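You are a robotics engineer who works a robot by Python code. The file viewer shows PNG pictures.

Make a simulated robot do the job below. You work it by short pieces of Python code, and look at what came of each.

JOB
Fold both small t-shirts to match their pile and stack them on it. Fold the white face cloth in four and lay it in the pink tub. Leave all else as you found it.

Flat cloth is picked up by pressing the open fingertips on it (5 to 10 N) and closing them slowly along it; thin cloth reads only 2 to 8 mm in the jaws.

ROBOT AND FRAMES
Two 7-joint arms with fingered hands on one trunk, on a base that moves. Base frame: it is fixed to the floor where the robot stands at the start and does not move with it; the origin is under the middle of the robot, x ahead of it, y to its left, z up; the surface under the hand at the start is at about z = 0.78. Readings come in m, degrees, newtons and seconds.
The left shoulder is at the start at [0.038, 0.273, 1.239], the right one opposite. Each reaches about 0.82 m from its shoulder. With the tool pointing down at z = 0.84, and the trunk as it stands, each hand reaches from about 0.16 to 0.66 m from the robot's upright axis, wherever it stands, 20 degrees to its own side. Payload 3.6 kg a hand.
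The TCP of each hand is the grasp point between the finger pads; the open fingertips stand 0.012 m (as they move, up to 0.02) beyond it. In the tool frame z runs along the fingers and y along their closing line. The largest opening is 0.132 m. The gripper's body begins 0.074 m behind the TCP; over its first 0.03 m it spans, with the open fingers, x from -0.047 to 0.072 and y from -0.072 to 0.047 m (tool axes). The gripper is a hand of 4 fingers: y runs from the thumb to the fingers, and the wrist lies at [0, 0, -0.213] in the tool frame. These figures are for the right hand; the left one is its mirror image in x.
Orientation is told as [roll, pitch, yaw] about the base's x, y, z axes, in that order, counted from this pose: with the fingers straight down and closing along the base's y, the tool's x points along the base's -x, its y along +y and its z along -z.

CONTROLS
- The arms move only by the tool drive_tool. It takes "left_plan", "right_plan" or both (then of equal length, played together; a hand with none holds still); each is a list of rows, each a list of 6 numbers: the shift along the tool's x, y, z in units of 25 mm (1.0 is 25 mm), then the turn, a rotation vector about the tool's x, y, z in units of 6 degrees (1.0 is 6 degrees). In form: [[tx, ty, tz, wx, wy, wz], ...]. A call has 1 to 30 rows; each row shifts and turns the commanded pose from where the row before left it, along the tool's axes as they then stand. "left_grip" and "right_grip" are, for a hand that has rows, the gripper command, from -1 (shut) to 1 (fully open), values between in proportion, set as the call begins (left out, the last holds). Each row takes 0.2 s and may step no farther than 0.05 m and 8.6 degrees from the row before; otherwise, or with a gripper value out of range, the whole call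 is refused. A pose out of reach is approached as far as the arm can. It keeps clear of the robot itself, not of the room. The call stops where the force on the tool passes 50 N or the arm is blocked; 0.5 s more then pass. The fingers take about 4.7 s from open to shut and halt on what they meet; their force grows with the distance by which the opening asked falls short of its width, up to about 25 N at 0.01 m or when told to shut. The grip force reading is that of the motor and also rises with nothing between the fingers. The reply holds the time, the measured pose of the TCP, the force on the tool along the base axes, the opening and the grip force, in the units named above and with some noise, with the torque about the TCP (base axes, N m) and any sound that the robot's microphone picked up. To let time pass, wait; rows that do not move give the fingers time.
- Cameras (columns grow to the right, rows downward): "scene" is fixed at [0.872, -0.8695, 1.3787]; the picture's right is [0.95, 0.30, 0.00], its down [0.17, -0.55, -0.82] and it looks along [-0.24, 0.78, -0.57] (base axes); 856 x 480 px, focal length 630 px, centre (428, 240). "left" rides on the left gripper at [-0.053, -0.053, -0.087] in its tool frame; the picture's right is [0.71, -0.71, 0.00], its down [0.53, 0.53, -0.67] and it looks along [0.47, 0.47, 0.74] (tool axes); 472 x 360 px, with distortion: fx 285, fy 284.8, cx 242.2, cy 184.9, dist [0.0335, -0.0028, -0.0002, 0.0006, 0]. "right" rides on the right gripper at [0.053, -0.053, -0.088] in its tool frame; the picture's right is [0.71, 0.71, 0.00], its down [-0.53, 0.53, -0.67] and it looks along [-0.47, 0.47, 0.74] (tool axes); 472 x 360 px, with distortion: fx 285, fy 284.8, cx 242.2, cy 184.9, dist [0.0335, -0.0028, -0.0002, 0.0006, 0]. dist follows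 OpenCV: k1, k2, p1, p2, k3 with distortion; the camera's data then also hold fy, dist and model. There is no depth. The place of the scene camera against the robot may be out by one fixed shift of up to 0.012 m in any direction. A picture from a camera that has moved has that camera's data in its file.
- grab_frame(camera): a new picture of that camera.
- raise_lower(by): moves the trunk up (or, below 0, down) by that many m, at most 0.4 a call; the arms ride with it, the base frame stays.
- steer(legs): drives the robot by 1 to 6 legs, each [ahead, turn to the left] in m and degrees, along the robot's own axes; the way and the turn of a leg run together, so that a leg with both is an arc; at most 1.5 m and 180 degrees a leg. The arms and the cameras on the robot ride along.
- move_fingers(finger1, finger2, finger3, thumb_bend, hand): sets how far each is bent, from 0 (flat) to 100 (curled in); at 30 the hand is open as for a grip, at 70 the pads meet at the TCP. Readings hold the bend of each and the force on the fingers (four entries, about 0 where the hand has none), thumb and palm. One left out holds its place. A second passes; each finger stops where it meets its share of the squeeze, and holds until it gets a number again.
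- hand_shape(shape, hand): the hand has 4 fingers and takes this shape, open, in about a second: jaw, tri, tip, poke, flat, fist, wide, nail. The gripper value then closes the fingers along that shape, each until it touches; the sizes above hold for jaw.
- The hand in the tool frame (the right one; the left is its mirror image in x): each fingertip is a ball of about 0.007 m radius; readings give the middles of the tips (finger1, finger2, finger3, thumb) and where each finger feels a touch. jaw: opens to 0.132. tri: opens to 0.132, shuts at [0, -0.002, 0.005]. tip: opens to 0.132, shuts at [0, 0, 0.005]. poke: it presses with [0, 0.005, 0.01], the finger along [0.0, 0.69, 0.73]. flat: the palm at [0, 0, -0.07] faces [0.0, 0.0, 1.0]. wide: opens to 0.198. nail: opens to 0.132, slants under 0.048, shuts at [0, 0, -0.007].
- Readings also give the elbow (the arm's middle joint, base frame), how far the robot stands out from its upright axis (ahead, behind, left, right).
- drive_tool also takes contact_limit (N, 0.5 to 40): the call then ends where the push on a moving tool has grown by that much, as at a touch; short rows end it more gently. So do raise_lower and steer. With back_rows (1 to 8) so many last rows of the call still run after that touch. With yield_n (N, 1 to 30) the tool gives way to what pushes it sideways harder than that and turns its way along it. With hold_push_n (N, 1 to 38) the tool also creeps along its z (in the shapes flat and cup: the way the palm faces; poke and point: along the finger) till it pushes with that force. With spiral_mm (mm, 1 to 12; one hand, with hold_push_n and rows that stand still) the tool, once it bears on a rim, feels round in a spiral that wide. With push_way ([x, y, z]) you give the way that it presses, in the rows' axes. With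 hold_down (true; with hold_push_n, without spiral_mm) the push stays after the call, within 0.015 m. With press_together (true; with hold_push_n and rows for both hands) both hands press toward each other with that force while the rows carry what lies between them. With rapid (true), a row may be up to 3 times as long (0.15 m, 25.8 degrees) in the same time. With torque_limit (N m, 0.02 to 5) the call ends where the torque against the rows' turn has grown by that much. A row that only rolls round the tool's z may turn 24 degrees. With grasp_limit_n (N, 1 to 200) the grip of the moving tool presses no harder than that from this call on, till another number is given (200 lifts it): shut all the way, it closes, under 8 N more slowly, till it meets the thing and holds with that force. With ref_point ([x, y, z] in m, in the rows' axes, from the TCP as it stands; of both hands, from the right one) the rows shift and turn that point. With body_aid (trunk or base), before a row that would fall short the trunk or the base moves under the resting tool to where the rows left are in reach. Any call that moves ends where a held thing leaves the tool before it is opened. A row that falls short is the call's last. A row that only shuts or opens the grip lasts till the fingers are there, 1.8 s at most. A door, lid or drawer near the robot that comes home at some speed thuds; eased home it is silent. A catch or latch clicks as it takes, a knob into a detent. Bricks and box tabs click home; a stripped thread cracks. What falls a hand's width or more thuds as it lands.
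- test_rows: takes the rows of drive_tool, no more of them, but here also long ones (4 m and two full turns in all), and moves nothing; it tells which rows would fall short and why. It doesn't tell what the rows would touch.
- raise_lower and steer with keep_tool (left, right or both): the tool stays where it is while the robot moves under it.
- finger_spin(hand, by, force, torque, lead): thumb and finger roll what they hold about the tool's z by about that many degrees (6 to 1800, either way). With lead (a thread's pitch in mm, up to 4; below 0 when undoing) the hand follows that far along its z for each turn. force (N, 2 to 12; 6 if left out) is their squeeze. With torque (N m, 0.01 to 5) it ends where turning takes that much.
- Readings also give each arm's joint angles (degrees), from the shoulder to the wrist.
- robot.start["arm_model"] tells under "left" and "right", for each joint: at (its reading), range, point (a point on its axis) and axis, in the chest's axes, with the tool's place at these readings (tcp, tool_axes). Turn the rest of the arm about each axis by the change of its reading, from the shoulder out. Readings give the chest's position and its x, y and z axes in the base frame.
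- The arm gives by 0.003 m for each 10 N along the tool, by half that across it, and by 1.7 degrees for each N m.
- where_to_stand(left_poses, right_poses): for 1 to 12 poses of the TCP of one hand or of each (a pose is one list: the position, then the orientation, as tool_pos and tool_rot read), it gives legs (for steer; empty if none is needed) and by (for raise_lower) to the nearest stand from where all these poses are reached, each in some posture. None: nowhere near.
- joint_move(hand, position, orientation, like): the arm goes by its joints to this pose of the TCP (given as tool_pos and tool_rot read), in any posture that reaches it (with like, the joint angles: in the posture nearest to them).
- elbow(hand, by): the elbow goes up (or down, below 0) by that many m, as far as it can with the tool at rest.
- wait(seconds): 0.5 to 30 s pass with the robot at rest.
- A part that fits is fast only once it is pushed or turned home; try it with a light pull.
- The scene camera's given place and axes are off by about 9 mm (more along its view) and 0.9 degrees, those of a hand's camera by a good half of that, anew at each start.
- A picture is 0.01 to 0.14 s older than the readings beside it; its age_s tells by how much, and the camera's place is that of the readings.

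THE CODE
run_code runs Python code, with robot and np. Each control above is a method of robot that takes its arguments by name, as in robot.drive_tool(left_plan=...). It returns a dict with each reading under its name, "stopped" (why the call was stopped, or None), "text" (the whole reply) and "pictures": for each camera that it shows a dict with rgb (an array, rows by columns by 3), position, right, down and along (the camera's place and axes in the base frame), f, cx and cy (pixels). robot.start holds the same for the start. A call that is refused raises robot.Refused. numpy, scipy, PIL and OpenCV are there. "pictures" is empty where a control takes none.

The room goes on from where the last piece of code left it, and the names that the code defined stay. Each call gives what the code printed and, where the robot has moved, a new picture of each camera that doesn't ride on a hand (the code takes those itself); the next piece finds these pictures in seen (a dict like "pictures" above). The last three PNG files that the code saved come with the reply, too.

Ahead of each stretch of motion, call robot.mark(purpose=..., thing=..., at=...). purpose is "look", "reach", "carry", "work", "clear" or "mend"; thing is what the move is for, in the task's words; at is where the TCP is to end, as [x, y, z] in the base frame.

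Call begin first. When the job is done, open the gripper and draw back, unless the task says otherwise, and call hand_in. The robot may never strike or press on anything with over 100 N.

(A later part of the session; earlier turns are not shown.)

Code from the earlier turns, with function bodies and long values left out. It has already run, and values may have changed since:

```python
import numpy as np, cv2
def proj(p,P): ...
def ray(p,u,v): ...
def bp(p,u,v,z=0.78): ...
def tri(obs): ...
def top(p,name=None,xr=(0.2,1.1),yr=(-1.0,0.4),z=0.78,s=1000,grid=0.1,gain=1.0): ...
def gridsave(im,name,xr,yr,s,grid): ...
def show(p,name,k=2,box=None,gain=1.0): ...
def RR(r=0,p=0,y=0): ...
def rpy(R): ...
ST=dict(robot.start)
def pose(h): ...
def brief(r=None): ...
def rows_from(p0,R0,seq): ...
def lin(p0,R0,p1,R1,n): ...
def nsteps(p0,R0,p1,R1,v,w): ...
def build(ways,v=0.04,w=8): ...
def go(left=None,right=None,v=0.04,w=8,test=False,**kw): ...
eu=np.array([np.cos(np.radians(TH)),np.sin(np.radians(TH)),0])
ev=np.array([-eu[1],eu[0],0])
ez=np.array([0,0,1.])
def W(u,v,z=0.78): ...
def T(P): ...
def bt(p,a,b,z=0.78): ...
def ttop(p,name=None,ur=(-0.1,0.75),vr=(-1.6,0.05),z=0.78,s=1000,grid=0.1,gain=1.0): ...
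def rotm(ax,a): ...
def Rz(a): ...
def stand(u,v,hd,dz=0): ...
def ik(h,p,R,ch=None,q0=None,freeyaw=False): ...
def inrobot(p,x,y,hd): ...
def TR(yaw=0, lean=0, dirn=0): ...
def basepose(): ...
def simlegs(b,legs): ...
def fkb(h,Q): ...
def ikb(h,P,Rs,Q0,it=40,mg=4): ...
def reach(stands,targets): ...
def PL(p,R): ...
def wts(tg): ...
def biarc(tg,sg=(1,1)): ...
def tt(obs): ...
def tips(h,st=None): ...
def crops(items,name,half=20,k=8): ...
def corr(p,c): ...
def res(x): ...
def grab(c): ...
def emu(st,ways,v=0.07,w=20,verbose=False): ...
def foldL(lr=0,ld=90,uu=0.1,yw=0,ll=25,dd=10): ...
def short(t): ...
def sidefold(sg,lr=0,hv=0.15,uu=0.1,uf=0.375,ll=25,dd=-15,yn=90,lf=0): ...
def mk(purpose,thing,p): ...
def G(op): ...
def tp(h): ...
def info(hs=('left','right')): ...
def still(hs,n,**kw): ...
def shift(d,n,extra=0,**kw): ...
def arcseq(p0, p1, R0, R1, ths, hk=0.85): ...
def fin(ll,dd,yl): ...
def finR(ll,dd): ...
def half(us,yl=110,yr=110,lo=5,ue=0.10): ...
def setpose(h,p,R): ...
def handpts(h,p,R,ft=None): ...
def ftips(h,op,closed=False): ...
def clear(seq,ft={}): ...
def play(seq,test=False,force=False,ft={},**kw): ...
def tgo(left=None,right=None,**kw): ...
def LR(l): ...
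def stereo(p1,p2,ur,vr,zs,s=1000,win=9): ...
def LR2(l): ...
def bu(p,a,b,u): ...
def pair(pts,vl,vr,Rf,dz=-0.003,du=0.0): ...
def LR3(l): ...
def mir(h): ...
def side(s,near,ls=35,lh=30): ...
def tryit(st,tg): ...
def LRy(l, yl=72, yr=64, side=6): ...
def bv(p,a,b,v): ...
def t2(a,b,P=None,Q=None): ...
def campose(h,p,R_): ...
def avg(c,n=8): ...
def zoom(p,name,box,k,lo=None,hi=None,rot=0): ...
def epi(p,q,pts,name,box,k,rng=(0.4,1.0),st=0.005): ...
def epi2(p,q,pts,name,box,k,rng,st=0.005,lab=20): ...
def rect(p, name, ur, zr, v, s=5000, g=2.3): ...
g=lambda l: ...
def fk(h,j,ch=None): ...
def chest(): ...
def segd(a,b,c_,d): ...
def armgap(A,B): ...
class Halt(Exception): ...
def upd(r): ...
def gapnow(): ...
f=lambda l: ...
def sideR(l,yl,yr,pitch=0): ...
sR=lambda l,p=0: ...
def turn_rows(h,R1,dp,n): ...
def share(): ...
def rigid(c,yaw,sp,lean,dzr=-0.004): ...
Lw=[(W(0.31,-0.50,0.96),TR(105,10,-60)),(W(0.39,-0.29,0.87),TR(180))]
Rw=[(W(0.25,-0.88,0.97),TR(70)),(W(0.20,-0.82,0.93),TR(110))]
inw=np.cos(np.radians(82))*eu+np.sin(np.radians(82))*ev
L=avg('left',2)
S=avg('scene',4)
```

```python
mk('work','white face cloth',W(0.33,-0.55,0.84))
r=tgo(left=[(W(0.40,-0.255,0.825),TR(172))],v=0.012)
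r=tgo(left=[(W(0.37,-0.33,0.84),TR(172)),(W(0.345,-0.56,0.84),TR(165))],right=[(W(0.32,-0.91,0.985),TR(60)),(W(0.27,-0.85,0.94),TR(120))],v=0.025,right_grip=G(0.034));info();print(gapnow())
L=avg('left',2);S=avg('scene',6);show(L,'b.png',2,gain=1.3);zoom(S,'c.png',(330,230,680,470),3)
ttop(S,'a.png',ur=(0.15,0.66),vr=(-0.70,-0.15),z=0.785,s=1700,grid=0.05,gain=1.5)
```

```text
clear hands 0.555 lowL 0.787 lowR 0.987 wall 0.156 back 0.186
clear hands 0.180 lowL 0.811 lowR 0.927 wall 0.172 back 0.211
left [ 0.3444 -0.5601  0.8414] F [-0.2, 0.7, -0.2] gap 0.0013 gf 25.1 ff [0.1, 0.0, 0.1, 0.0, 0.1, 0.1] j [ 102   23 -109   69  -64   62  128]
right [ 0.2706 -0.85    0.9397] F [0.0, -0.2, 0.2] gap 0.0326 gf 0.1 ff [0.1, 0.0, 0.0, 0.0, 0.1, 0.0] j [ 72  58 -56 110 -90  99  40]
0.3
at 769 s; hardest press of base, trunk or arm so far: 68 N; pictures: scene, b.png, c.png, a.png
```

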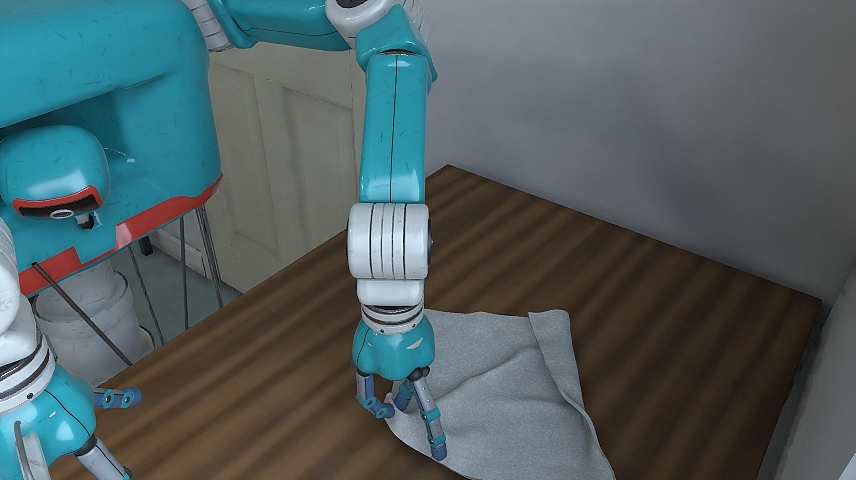

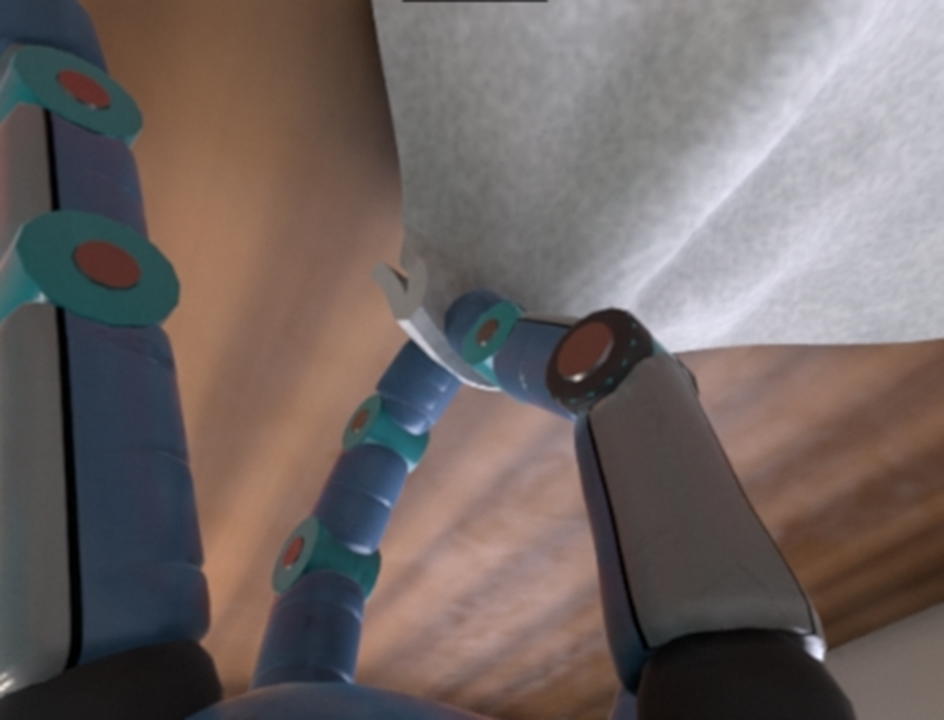

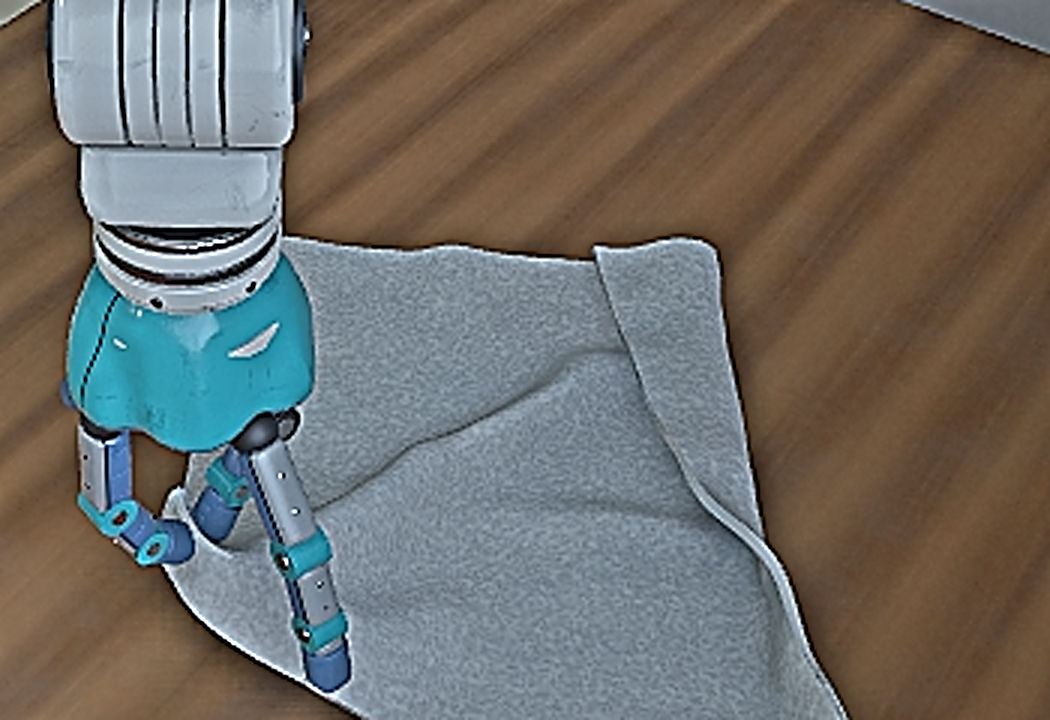

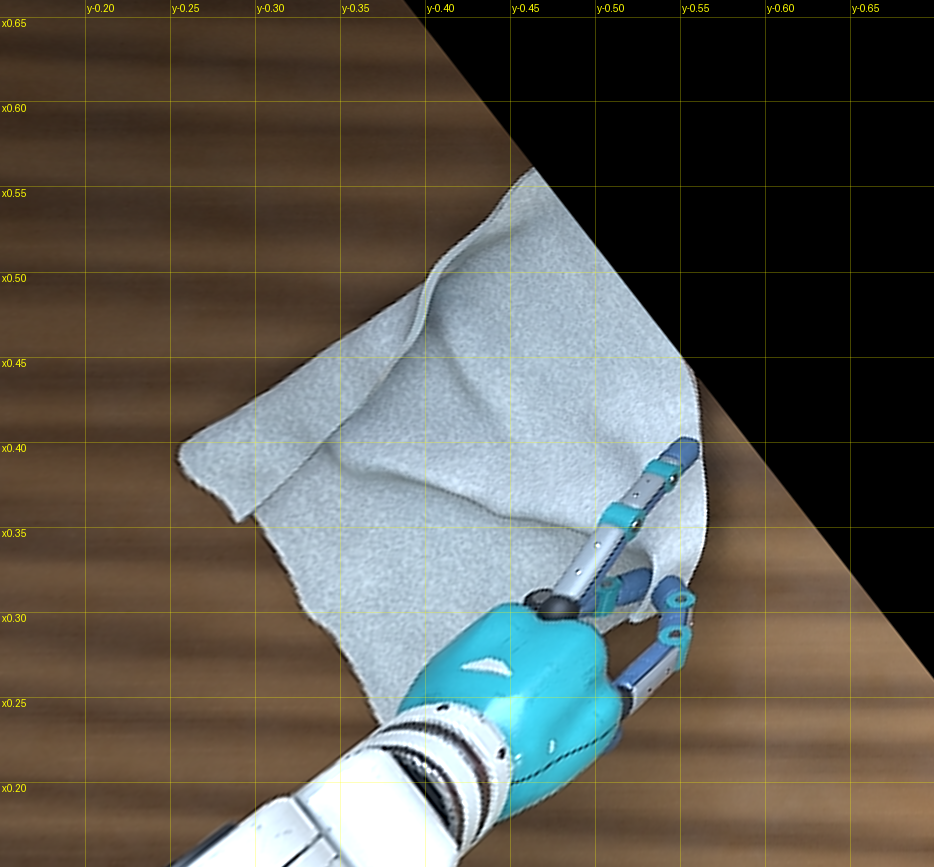

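```python
mk('work','white face cloth',W(0.27,-0.655,0.803))
for yw in (190,183,176,170):
    Lw=[(W(0.285,-0.635,0.83),TR(yw-3)),(W(0.268,-0.657,0.803),TR(yw))]
    t=go(left=Lw,v=[0.022,0.012],test=True)['text']
    if 'every row' in t: break
print(yw)
r=go(left=Lw,v=[0.022,0.012]);info();print(gapnow())
L=avg('left',2);S=avg('scene',6);show(L,'b.png',2,gain=1.3);zoom(S,'c.png',(200,260,560,480),3)
ttop(S,'a.png',ur=(0.05,0.56),vr=(-0.80,-0.25),z=0.785,s=1700,grid=0.05,gain=1.5)
```

```text
clear hands 0.062 lowL 0.791 lowR 0.926 wall 0.470 back 0.269
every row is in reach
left fingertips at the last pose, as now bent (base frame): [[0.52, -0.487, 0.801], [0.598, -0.511, 0.798], [0.673, -0.516, 0.799], [0.6, -0.498, 0.798]]
190
left [ 0.2668 -0.657   0.8024] F [0.3, 0.7, 0.1] gap 0.0013 gf 24.7 ff [0.0, 0.0, 0.0, 0.1, 0.0, 0.1] j [ 107   10 -115   74  -62   53  168]
right [ 0.2701 -0.85    0.9404] F [-0.1, -0.2, -0.2] gap 0.0326 gf 0.0 ff [0.0, 0.0, 0.0, 0.0, 0.1, 0.0] j [ 73  58 -56 110 -90  99  40]
0.196
at 774 s; hardest press of base, trunk or arm so far: 68 N; pictures: scene, b.png, c.png, a.png
```

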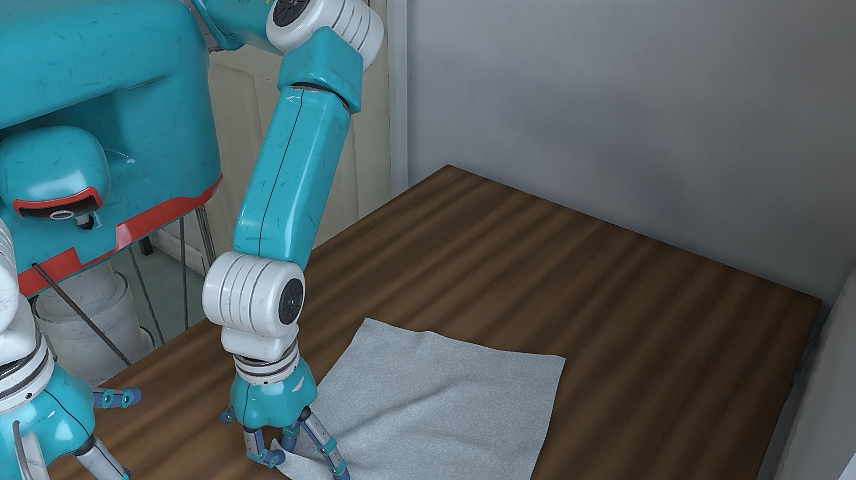

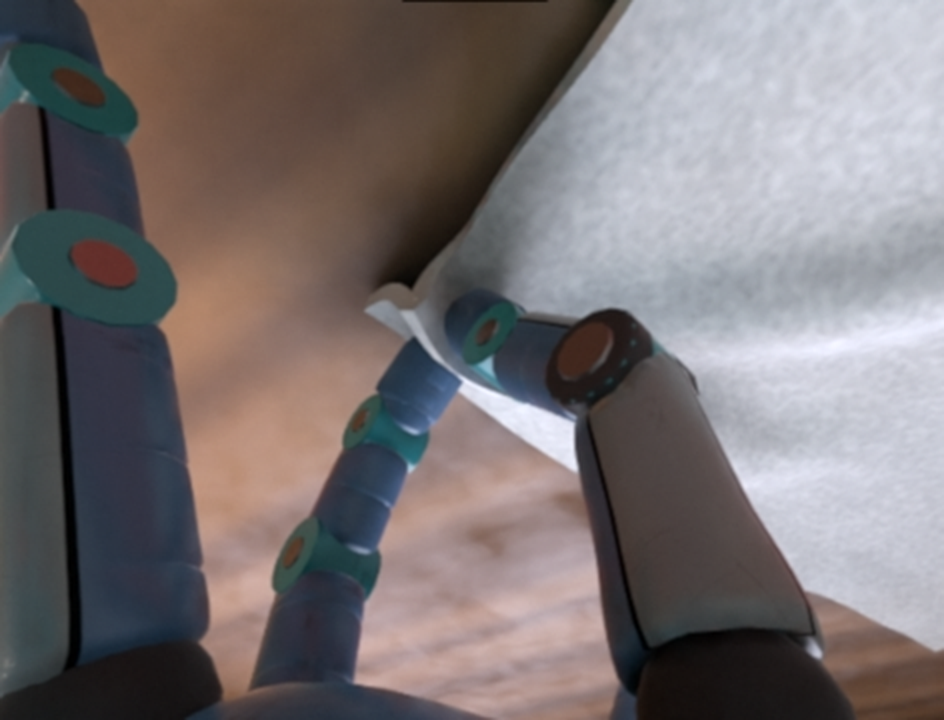

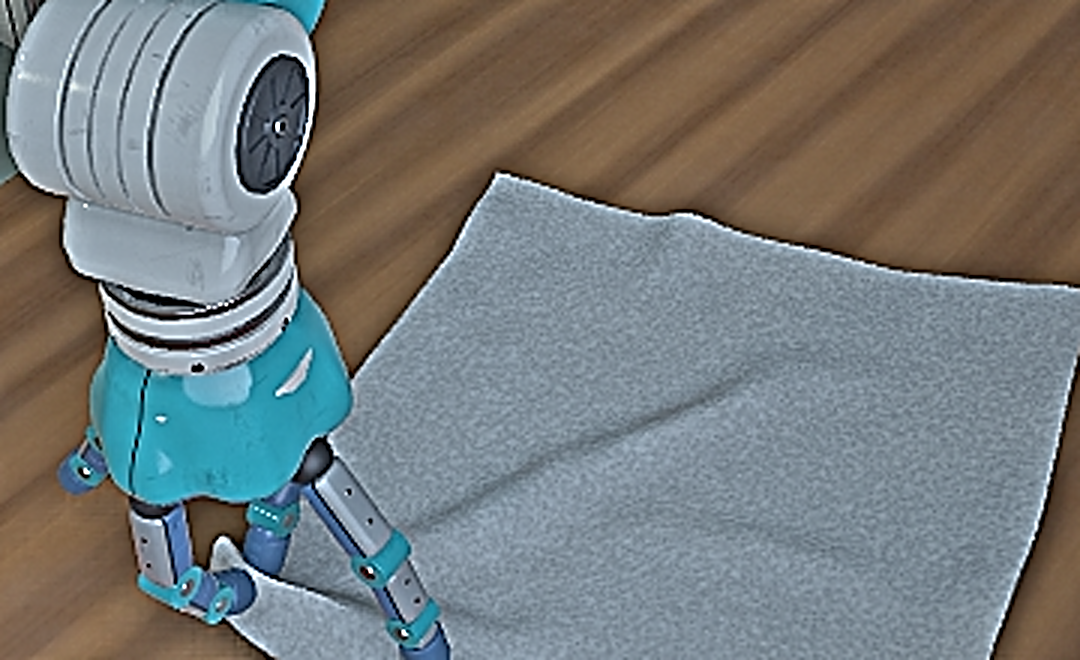

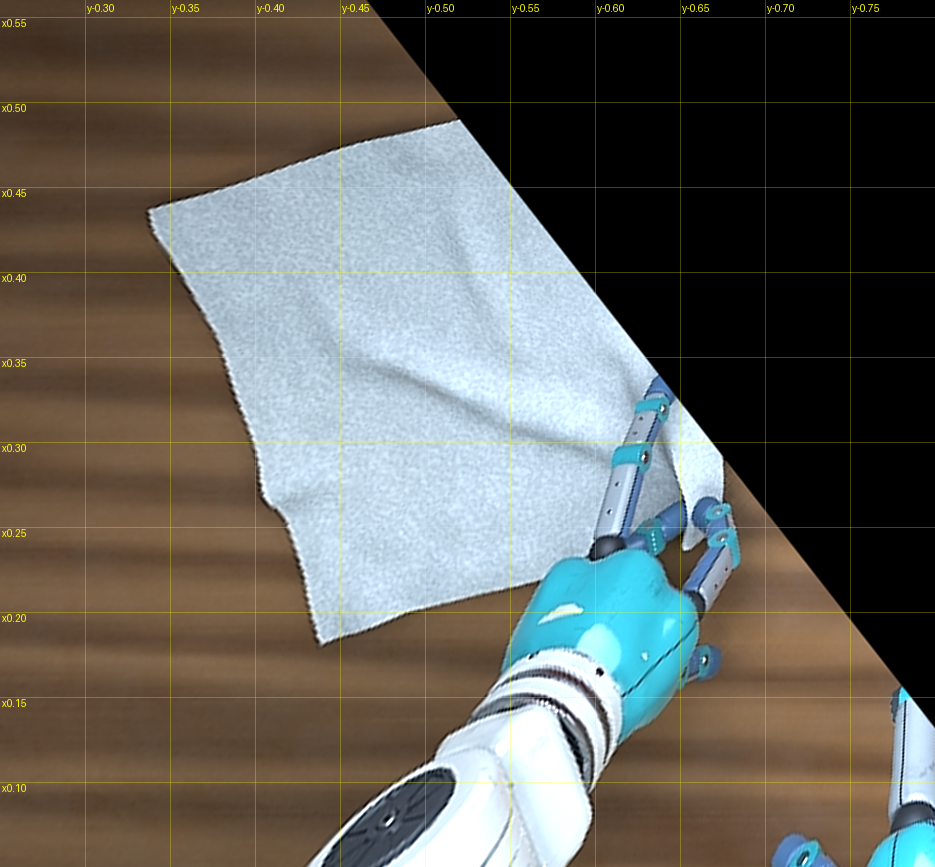

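```python
mk('clear','white face cloth',W(0.265,-0.655,0.845))
r=still(['left'],3,left_grip=G(0.03))
r=tgo(left=[(W(0.265,-0.655,0.845),None)],v=0.016)
mk('reach','white face cloth',W(0.215,-0.45,0.80))
ft={'left':ftips('left',0.03),'right':ftips('right',0.03)}
r=tgo(left=[(W(0.235,-0.54,0.865),TR(150)),(W(0.21,-0.445,0.855),TR(106))],right=[(W(0.27,-0.80,0.90),TR(112)),(W(0.275,-0.685,0.855),TR(106))],v=0.03,ft=ft,right_grip=G(0.03));info();print(gapnow(),T(ST['left_elbow']))
R=avg('right',3);L=avg('left',3);S=avg('scene',4)
ttop(R,'b.png',ur=(0.15,0.40),vr=(-0.78,-0.53),z=0.784,s=3500,grid=0.025,gain=1.0)
ttop(L,'a.png',ur=(0.10,0.35),vr=(-0.58,-0.33),z=0.784,s=3500,grid=0.025,gain=1.2)
show(R,'c.png',2)
```

```text
clear hands 0.062 lowL 0.795 lowR 0.927 wall 0.584 back 0.315
clear hands 0.046 lowL 0.834 lowR 0.843 wall 0.347 back 0.315
left [ 0.2085 -0.4457  0.8557] F [0.1, 0.5, 0.0] gap 0.0298 gf 0.0 ff [0.1, 0.1, 0.1, 0.0, 0.1, 0.0] j [ 108   52 -116  116  -81   53   90]
right [ 0.2744 -0.685   0.8544] F [-0.3, -0.2, -0.2] gap 0.0304 gf 0.0 ff [0.0, 0.0, 0.0, 0.0, 0.0, 0.1] j [  75   28  -66   92 -103   94   63]
0.247 [ 0.11224123 -0.23266834  1.241     ]
at 779 s; hardest press of base, trunk or arm so far: 68 N; pictures: scene, b.png, a.png, c.png
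```

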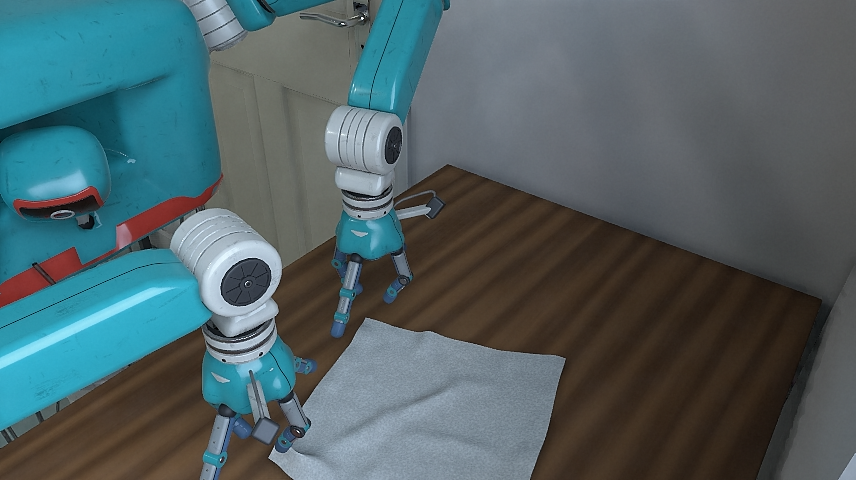

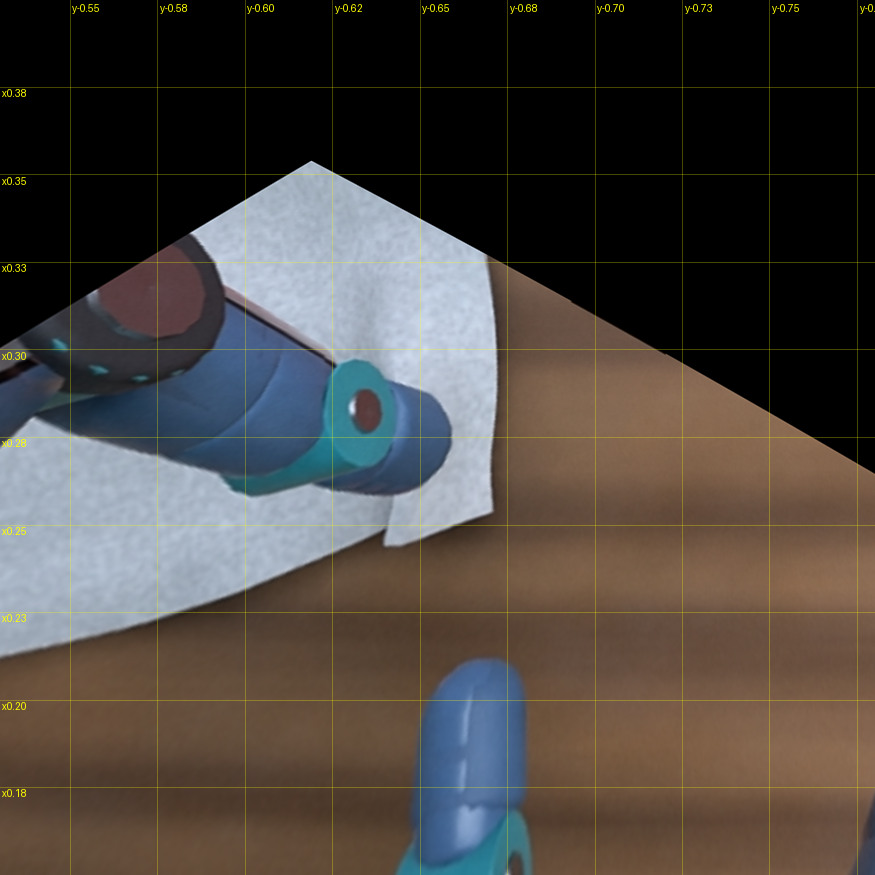

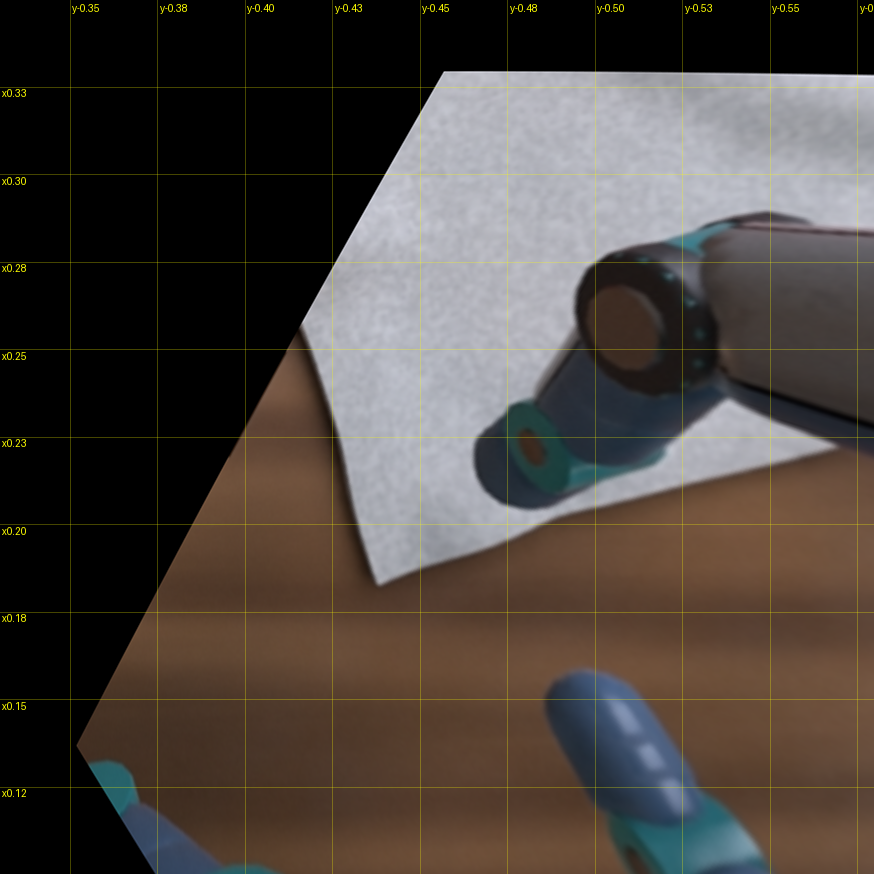

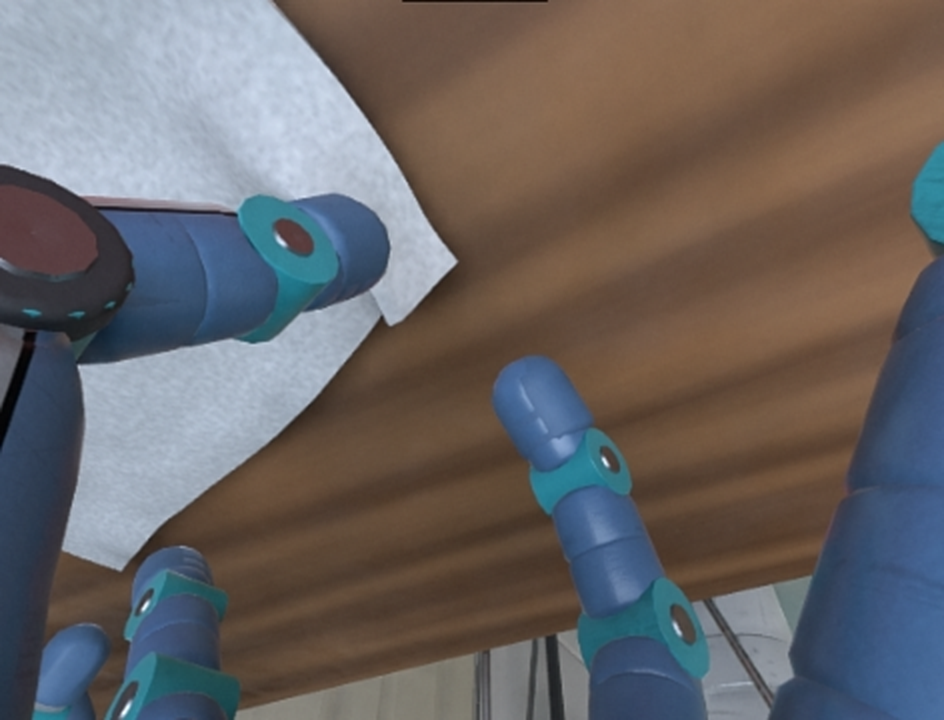

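```python
S=avg('scene',12);zoom(S,'a.png',(240,400,360,480),9)
R=avg('right',6);zoom(R,'b.png',(150,70,260,190),8)
print(tt([(R,457/2,262/2),(S,285,473)]),tt([(R,390/2,326/2),(S,269,459)]))
L=avg('left',3);show(L,'c.png',2,gain=1.3)
```

```text
(array([ 0.147, -0.593,  0.572]), [[np.float64(-2.1), np.float64(0.5)], [np.float64(-2.0), np.float64(1.2)]]) (array([ 0.321, -0.712,  0.901]), [[np.float64(-1.2), np.float64(-105.6)], [np.float64(-2.6), np.float64(-10.7)]])
at 779 s; hardest press of base, trunk or arm so far: 68 N; pictures: a.png, b.png, c.png
```

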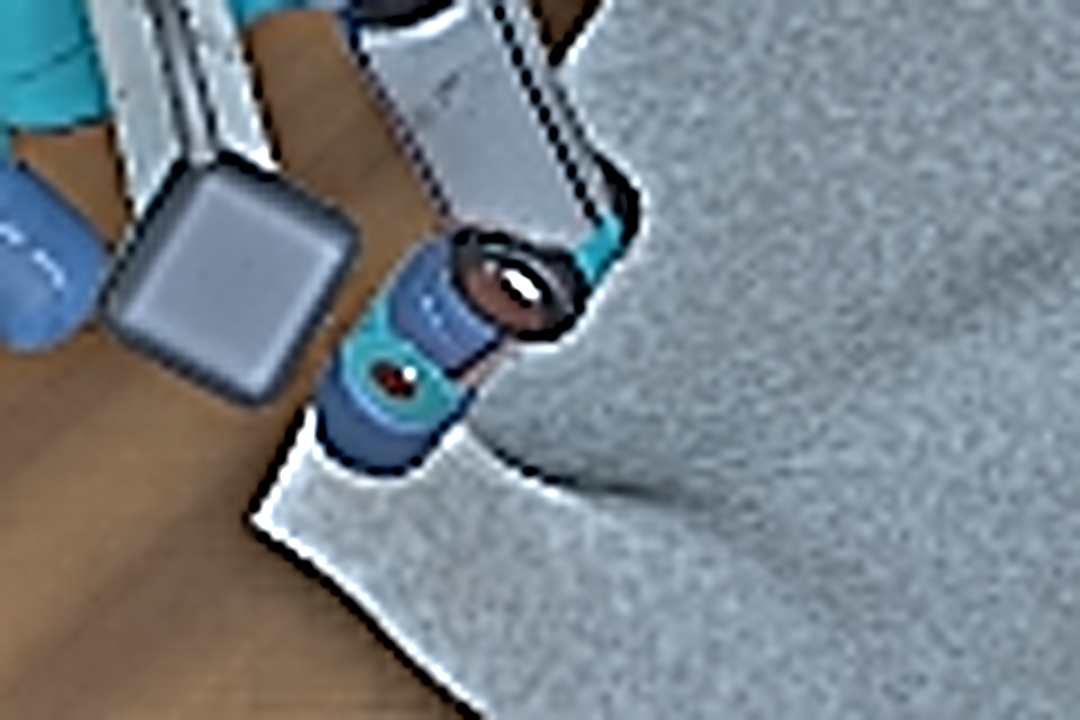

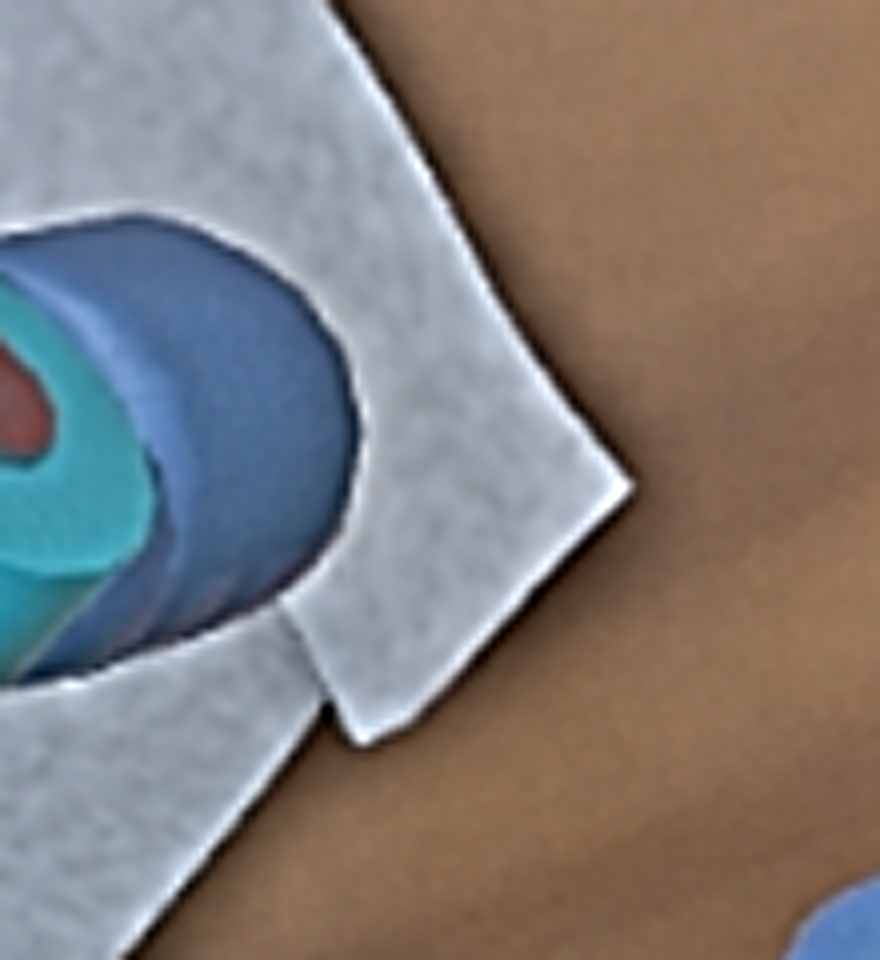

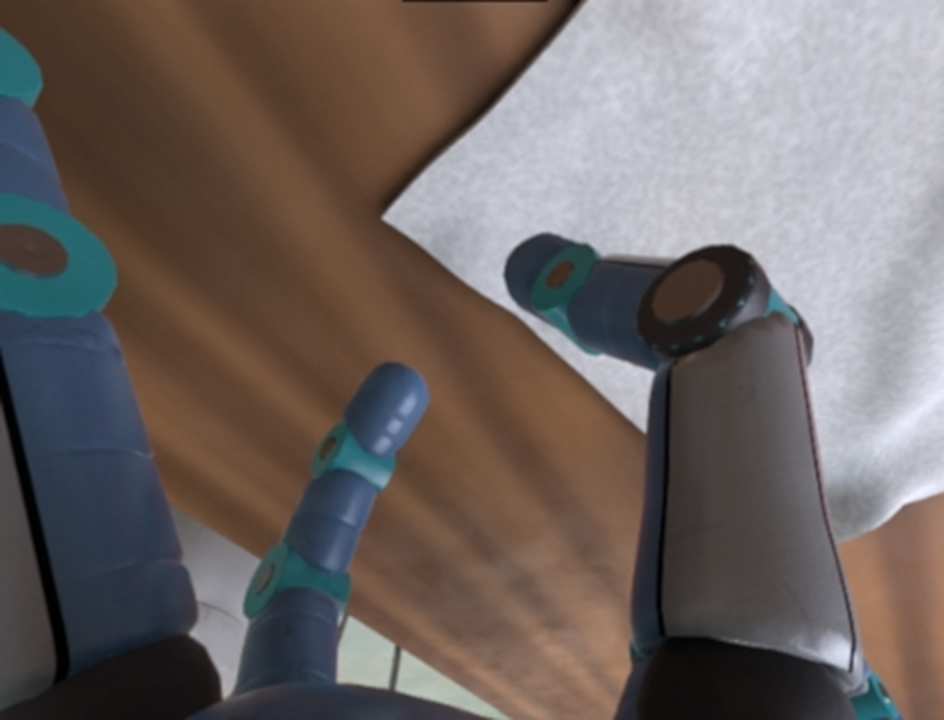

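```python
mk('work','white face cloth',W(0.285,-0.683,0.795))
r=tgo(left=[(W(0.213,-0.4485,0.82),TR(107)),(W(0.213,-0.4485,0.801),TR(107))],right=[(W(0.279,-0.664,0.82),TR(97)),(W(0.279,-0.6625,0.799),TR(97))],v=[0.018,0.012],ft=ft)
r=still(['left','right'],6,hold_push_n=3.5);info()
R0=avg('right',2);show(R0,'a.png',2)
r=upd(robot.drive_tool(left_plan=[[0]*6]*7,right_plan=turn_rows('right',TR(106),0.005*eu-0.02*ev,6)+[[0]*6],hold_push_n=3.5));info()
R=avg('right',2);L=avg('left',2);S=avg('scene',4);show(R,'b.png',2);show(L,'c.png',2,gain=1.3)
```

```text
clear hands 0.026 lowL 0.789 lowR 0.787 wall 0.348 back 0.319
left [ 0.213  -0.4489  0.7972] F [0.6, 1.5, 3.3] gap 0.0298 gf 0.1 ff [0.0, 0.0, 0.1, 0.0, 0.0, 0.0] j [ 102   46 -119  112  -87   48   93]
right [ 0.2793 -0.6628  0.7925] F [-0.9, -0.5, 4.1] gap 0.0294 gf 0.0 ff [0.0, 0.1, 0.1, 0.0, 0.0, 0.1] j [  72   22  -70   83 -108   88   69]
left [ 0.2134 -0.4487  0.7972] F [-0.2, 0.2, 4.6] gap 0.0291 gf 0.1 ff [0.1, 0.0, 0.1, 0.0, 0.0, 0.0] j [ 102   46 -119  112  -87   47   92]
right [ 0.2839 -0.683   0.7917] F [0.1, 0.6, 2.1] gap 0.0275 gf 0.6 ff [0.0, 0.0, 0.0, 0.0, 0.0, 0.0] j [  71   25  -70   85 -107   87   59]
at 784 s; hardest press of base, trunk or arm so far: 68 N; pictures: scene, a.png, b.png, c.png
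```

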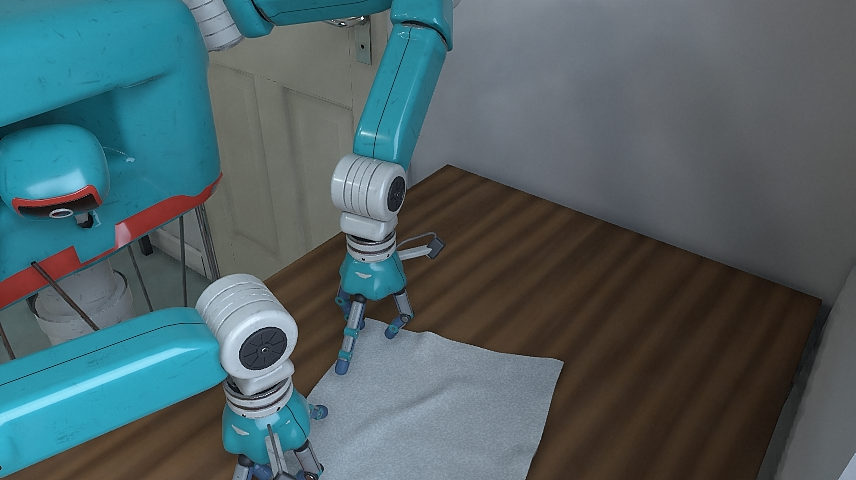

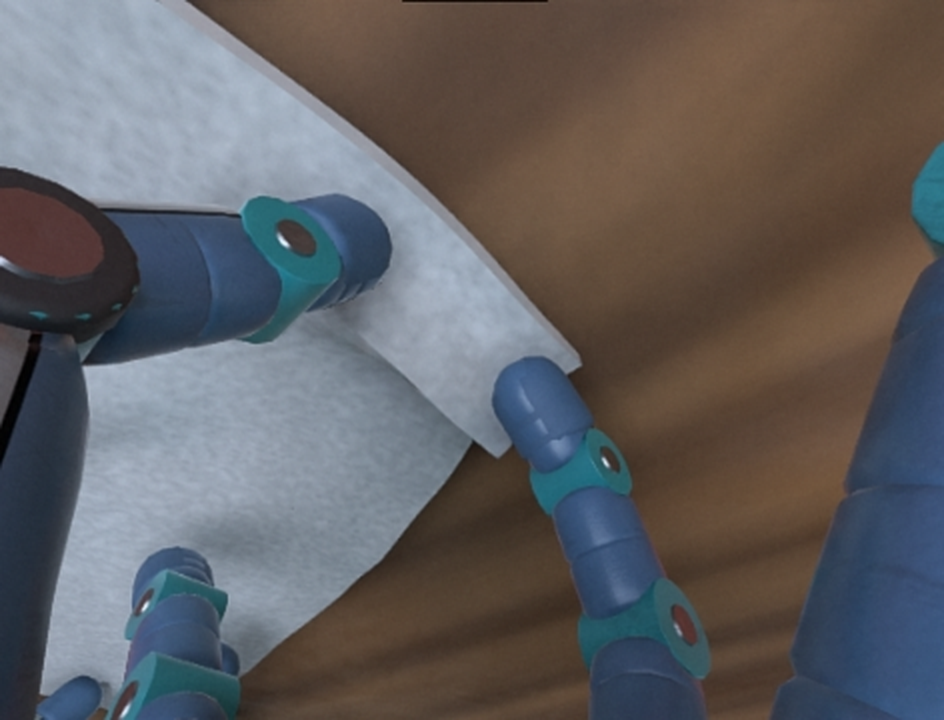

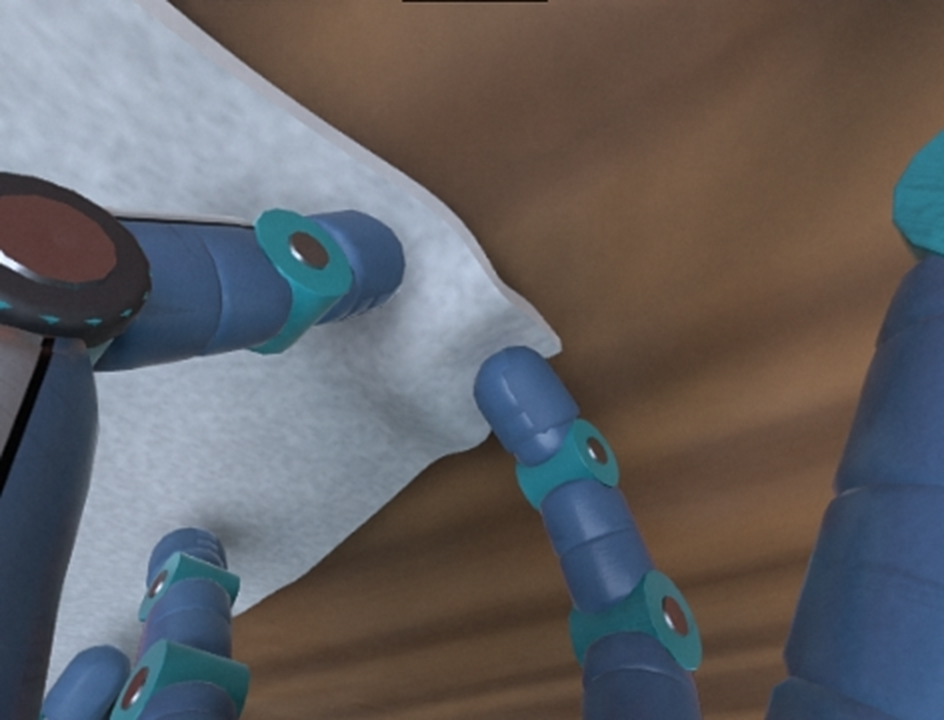

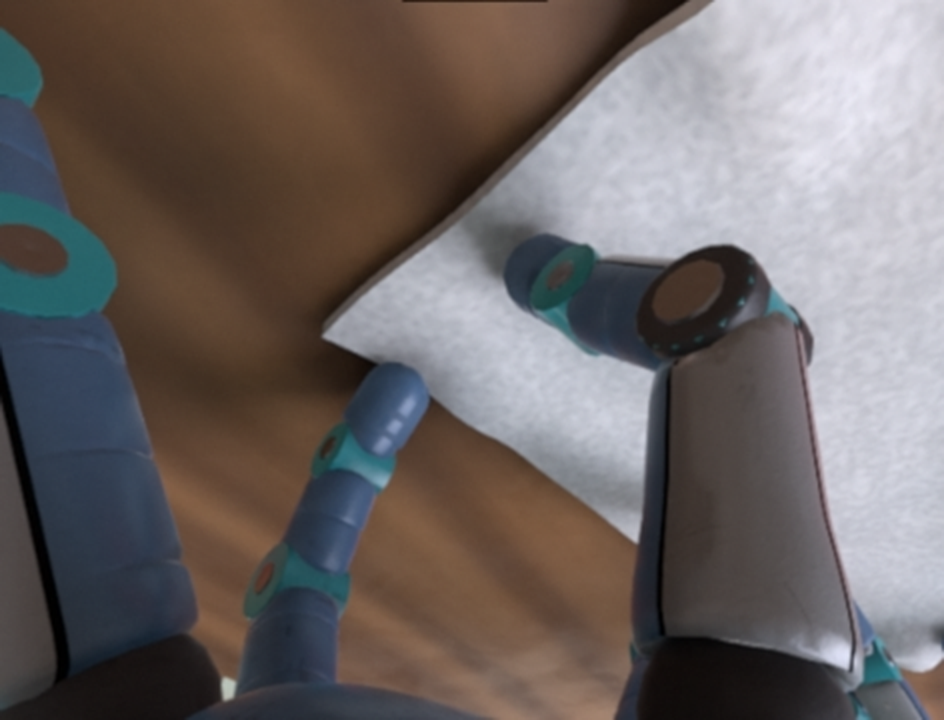

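```python
inw=np.cos(np.radians(17))*eu+np.sin(np.radians(17))*ev
r=still(['left','right'],2,hold_push_n=3)
r=shift({'left':0.008*inw,'right':0.008*inw},5,extra=4,hold_push_n=6,left_grip=-1,right_grip=-1);info()
R=avg('right',2);L=avg('left',2);S=avg('scene',4);show(R,'b.png',2);show(L,'c.png',2,gain=1.3)
```

```text
left [ 0.2212 -0.4468  0.7964] F [0.8, 0.2, 4.1] gap 0.0042 gf 25.0 ff [0.0, 0.0, 0.0, 0.0, 0.0, 0.0] j [ 101   46 -118  110  -86   48   91]
right [ 0.291  -0.6798  0.7886] F [-1.2, -0.4, 5.9] gap 0.016 gf 24.8 ff [0.0, 0.0, 0.1, 0.1, 0.0, 0.0] j [  71   24  -70   82 -107   86   58]
at 788 s; hardest press of base, trunk or arm so far: 68 N; pictures: scene, b.png, c.png
```

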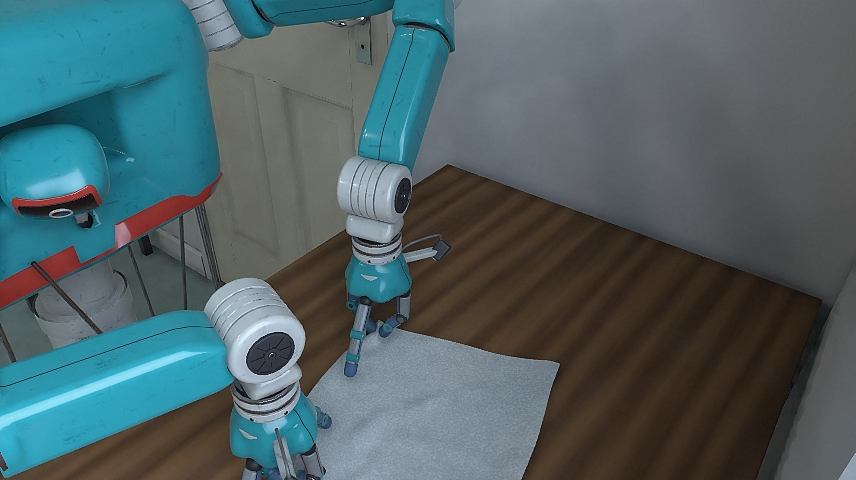

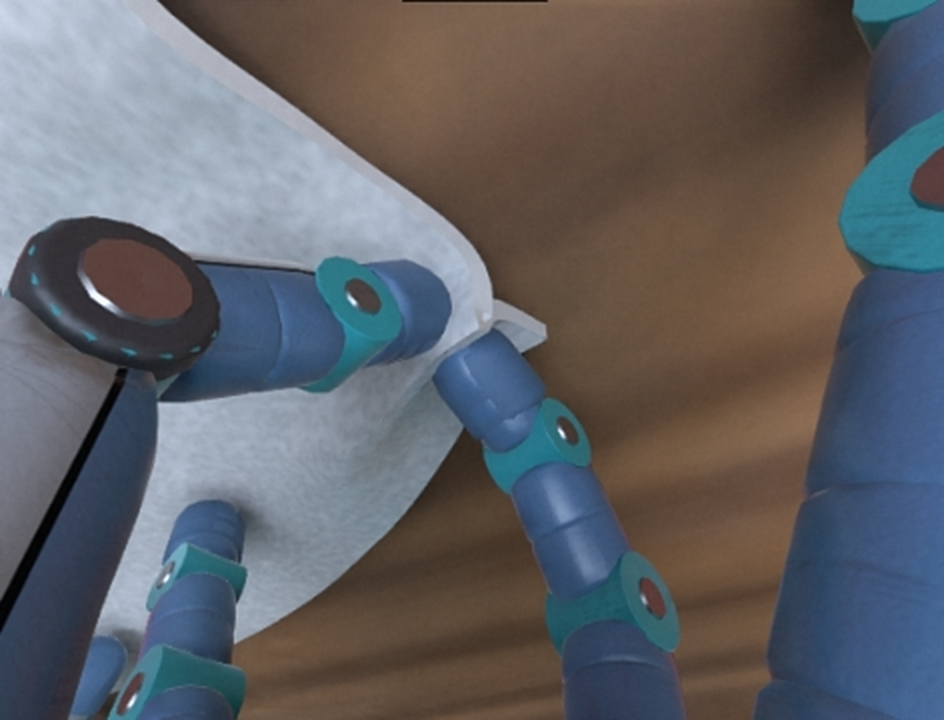

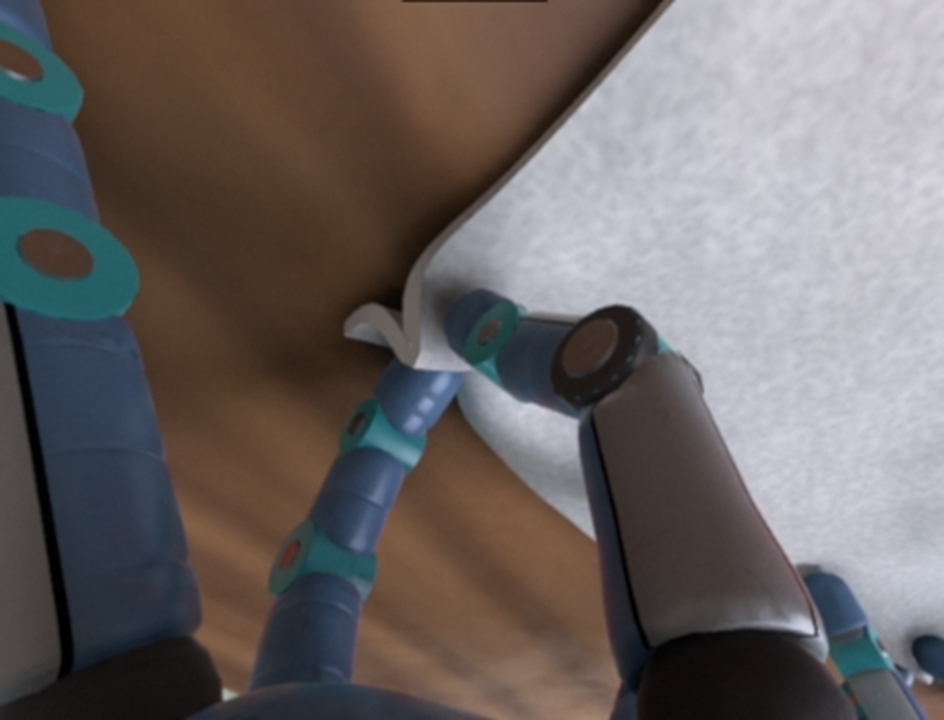

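```python
r=shift({'left':0.016*ez,'right':0.02*ez},3,extra=1);info()
R=avg('right',2);show(R,'b.png',2)
assert ST['right_finger_gap']<0.02
def two(u,vc,z,ang,lean,sp=0.243,dz=-0.005):
    Q=Rz(ang);c=W(u,vc,z);Rr=Q@TR(90,abs(lean),0 if lean>=0 else 180)
    return (c+Q@ev*sp/2,Rr),(c-Q@ev*sp/2+dz*ez,Rr)
pts=[two(0.225,-0.558,0.825,11,0),two(0.18,-0.55,0.83,4,0),two(0.135,-0.545,0.835,0,0),two(0.09,-0.545,0.84,0,0)]
mk('work','white face cloth',W(0.09,-0.424,0.84))
print(go(left=[p[0] for p in pts],right=[p[1] for p in pts],v=0.018,w=4,test=True)['text'].split('\n')[0])
```

```text
left [ 0.2209 -0.4467  0.81  ] F [0.2, 0.3, -0.4] gap 0.0042 gf 24.6 ff [0.1, 0.0, 0.0, 0.0, 0.0, 0.0] j [ 103   48 -118  111  -85   49   90]
right [ 0.2918 -0.6806  0.8054] F [0.0, 0.2, 0.0] gap 0.0157 gf 25.2 ff [0.1, 0.1, 0.0, 0.0, 0.0, 0.1] j [  73   25  -70   84 -106   88   58]
clear hands 0.075 lowL 0.799 lowR 0.795 wall 0.334 back 0.307
every row is in reach
left fingertips at the last pose, as now bent (base frame): [[0.543, -0.144, 0.839], [0.505, -0.218, 0.836], [0.488, -0.293, 0.836], [0.518, -0.223, 0.835]]
right fingertips at the last pose, as now bent (base frame): [[0.404, -0.52, 0.831], [0.425, -0.447, 0.833], [0.456, -0.379, 0.83], [0.438, -0.452, 0.832]]
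every row is in reach
at 789 s; hardest press of base, trunk or arm so far: 68 N; pictures: scene, b.png
```

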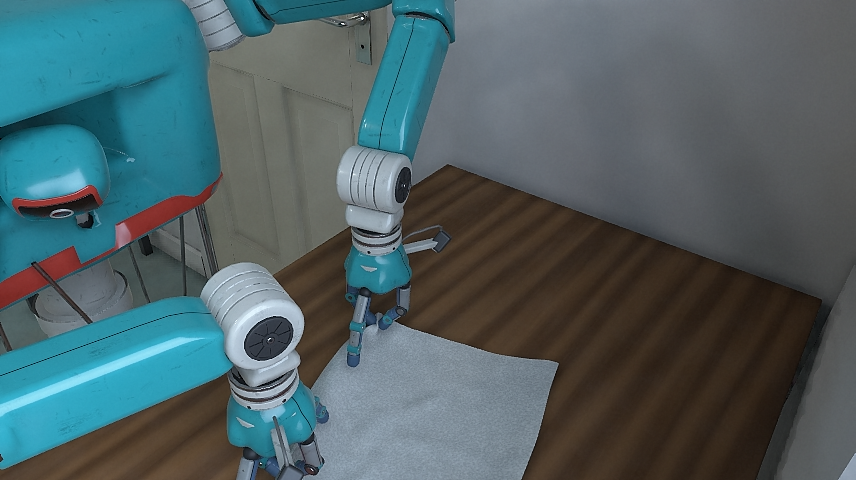

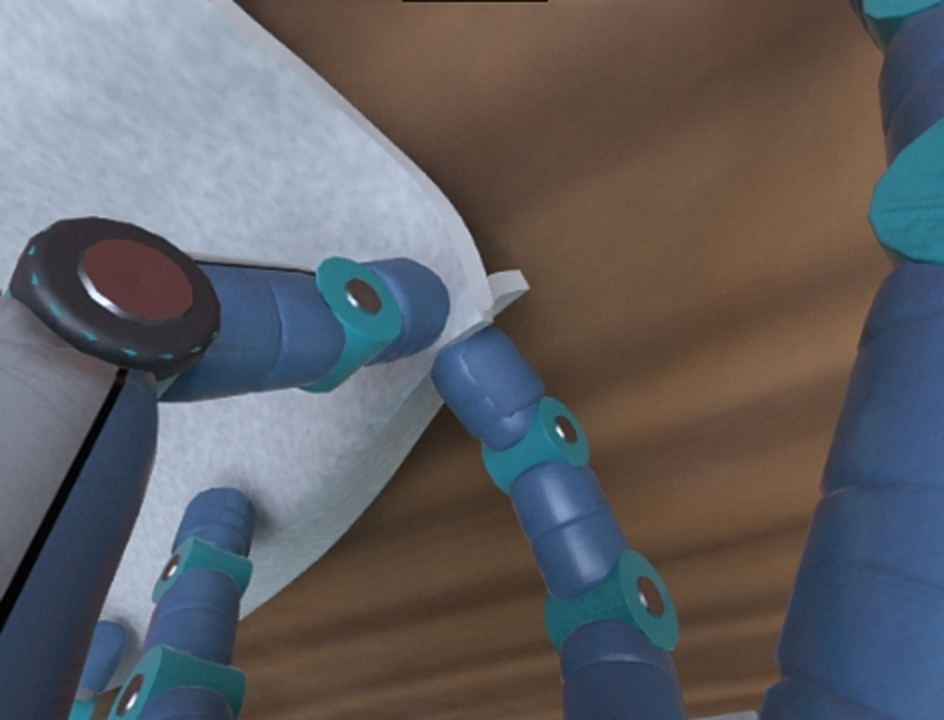

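```python
r=go(left=[p[0] for p in pts],right=[p[1] for p in pts],v=0.018,w=4);info();print(gapnow(),T(ST['left_elbow']))
R=avg('right',2);L=avg('left',2);S=avg('scene',5);show(R,'b.png',2);show(L,'c.png',2,gain=1.3)
ttop(S,'a.png',ur=(0.0,0.45),vr=(-0.78,-0.3),z=0.784,s=2000,grid=0.05,gain=1.3)
```

```text
left [ 0.0898 -0.4234  0.8401] F [0.3, 0.5, -0.1] gap 0.0042 gf 25.1 ff [0.0, 0.0, 0.1, 0.1, 0.1, 0.1] j [ 108   58 -122  142 -103   51  100]
right [ 0.0899 -0.6669  0.8348] F [-0.1, 0.0, 0.0] gap 0.0154 gf 25.5 ff [0.0, 0.0, 0.1, 0.1, 0.0, 0.0] j [  72   22  -74  123 -108   97  114]
0.241 [ 0.09401393 -0.20402544  1.2418    ]
at 792 s; hardest press of base, trunk or arm so far: 68 N; pictures: scene, b.png, c.png, a.png
```

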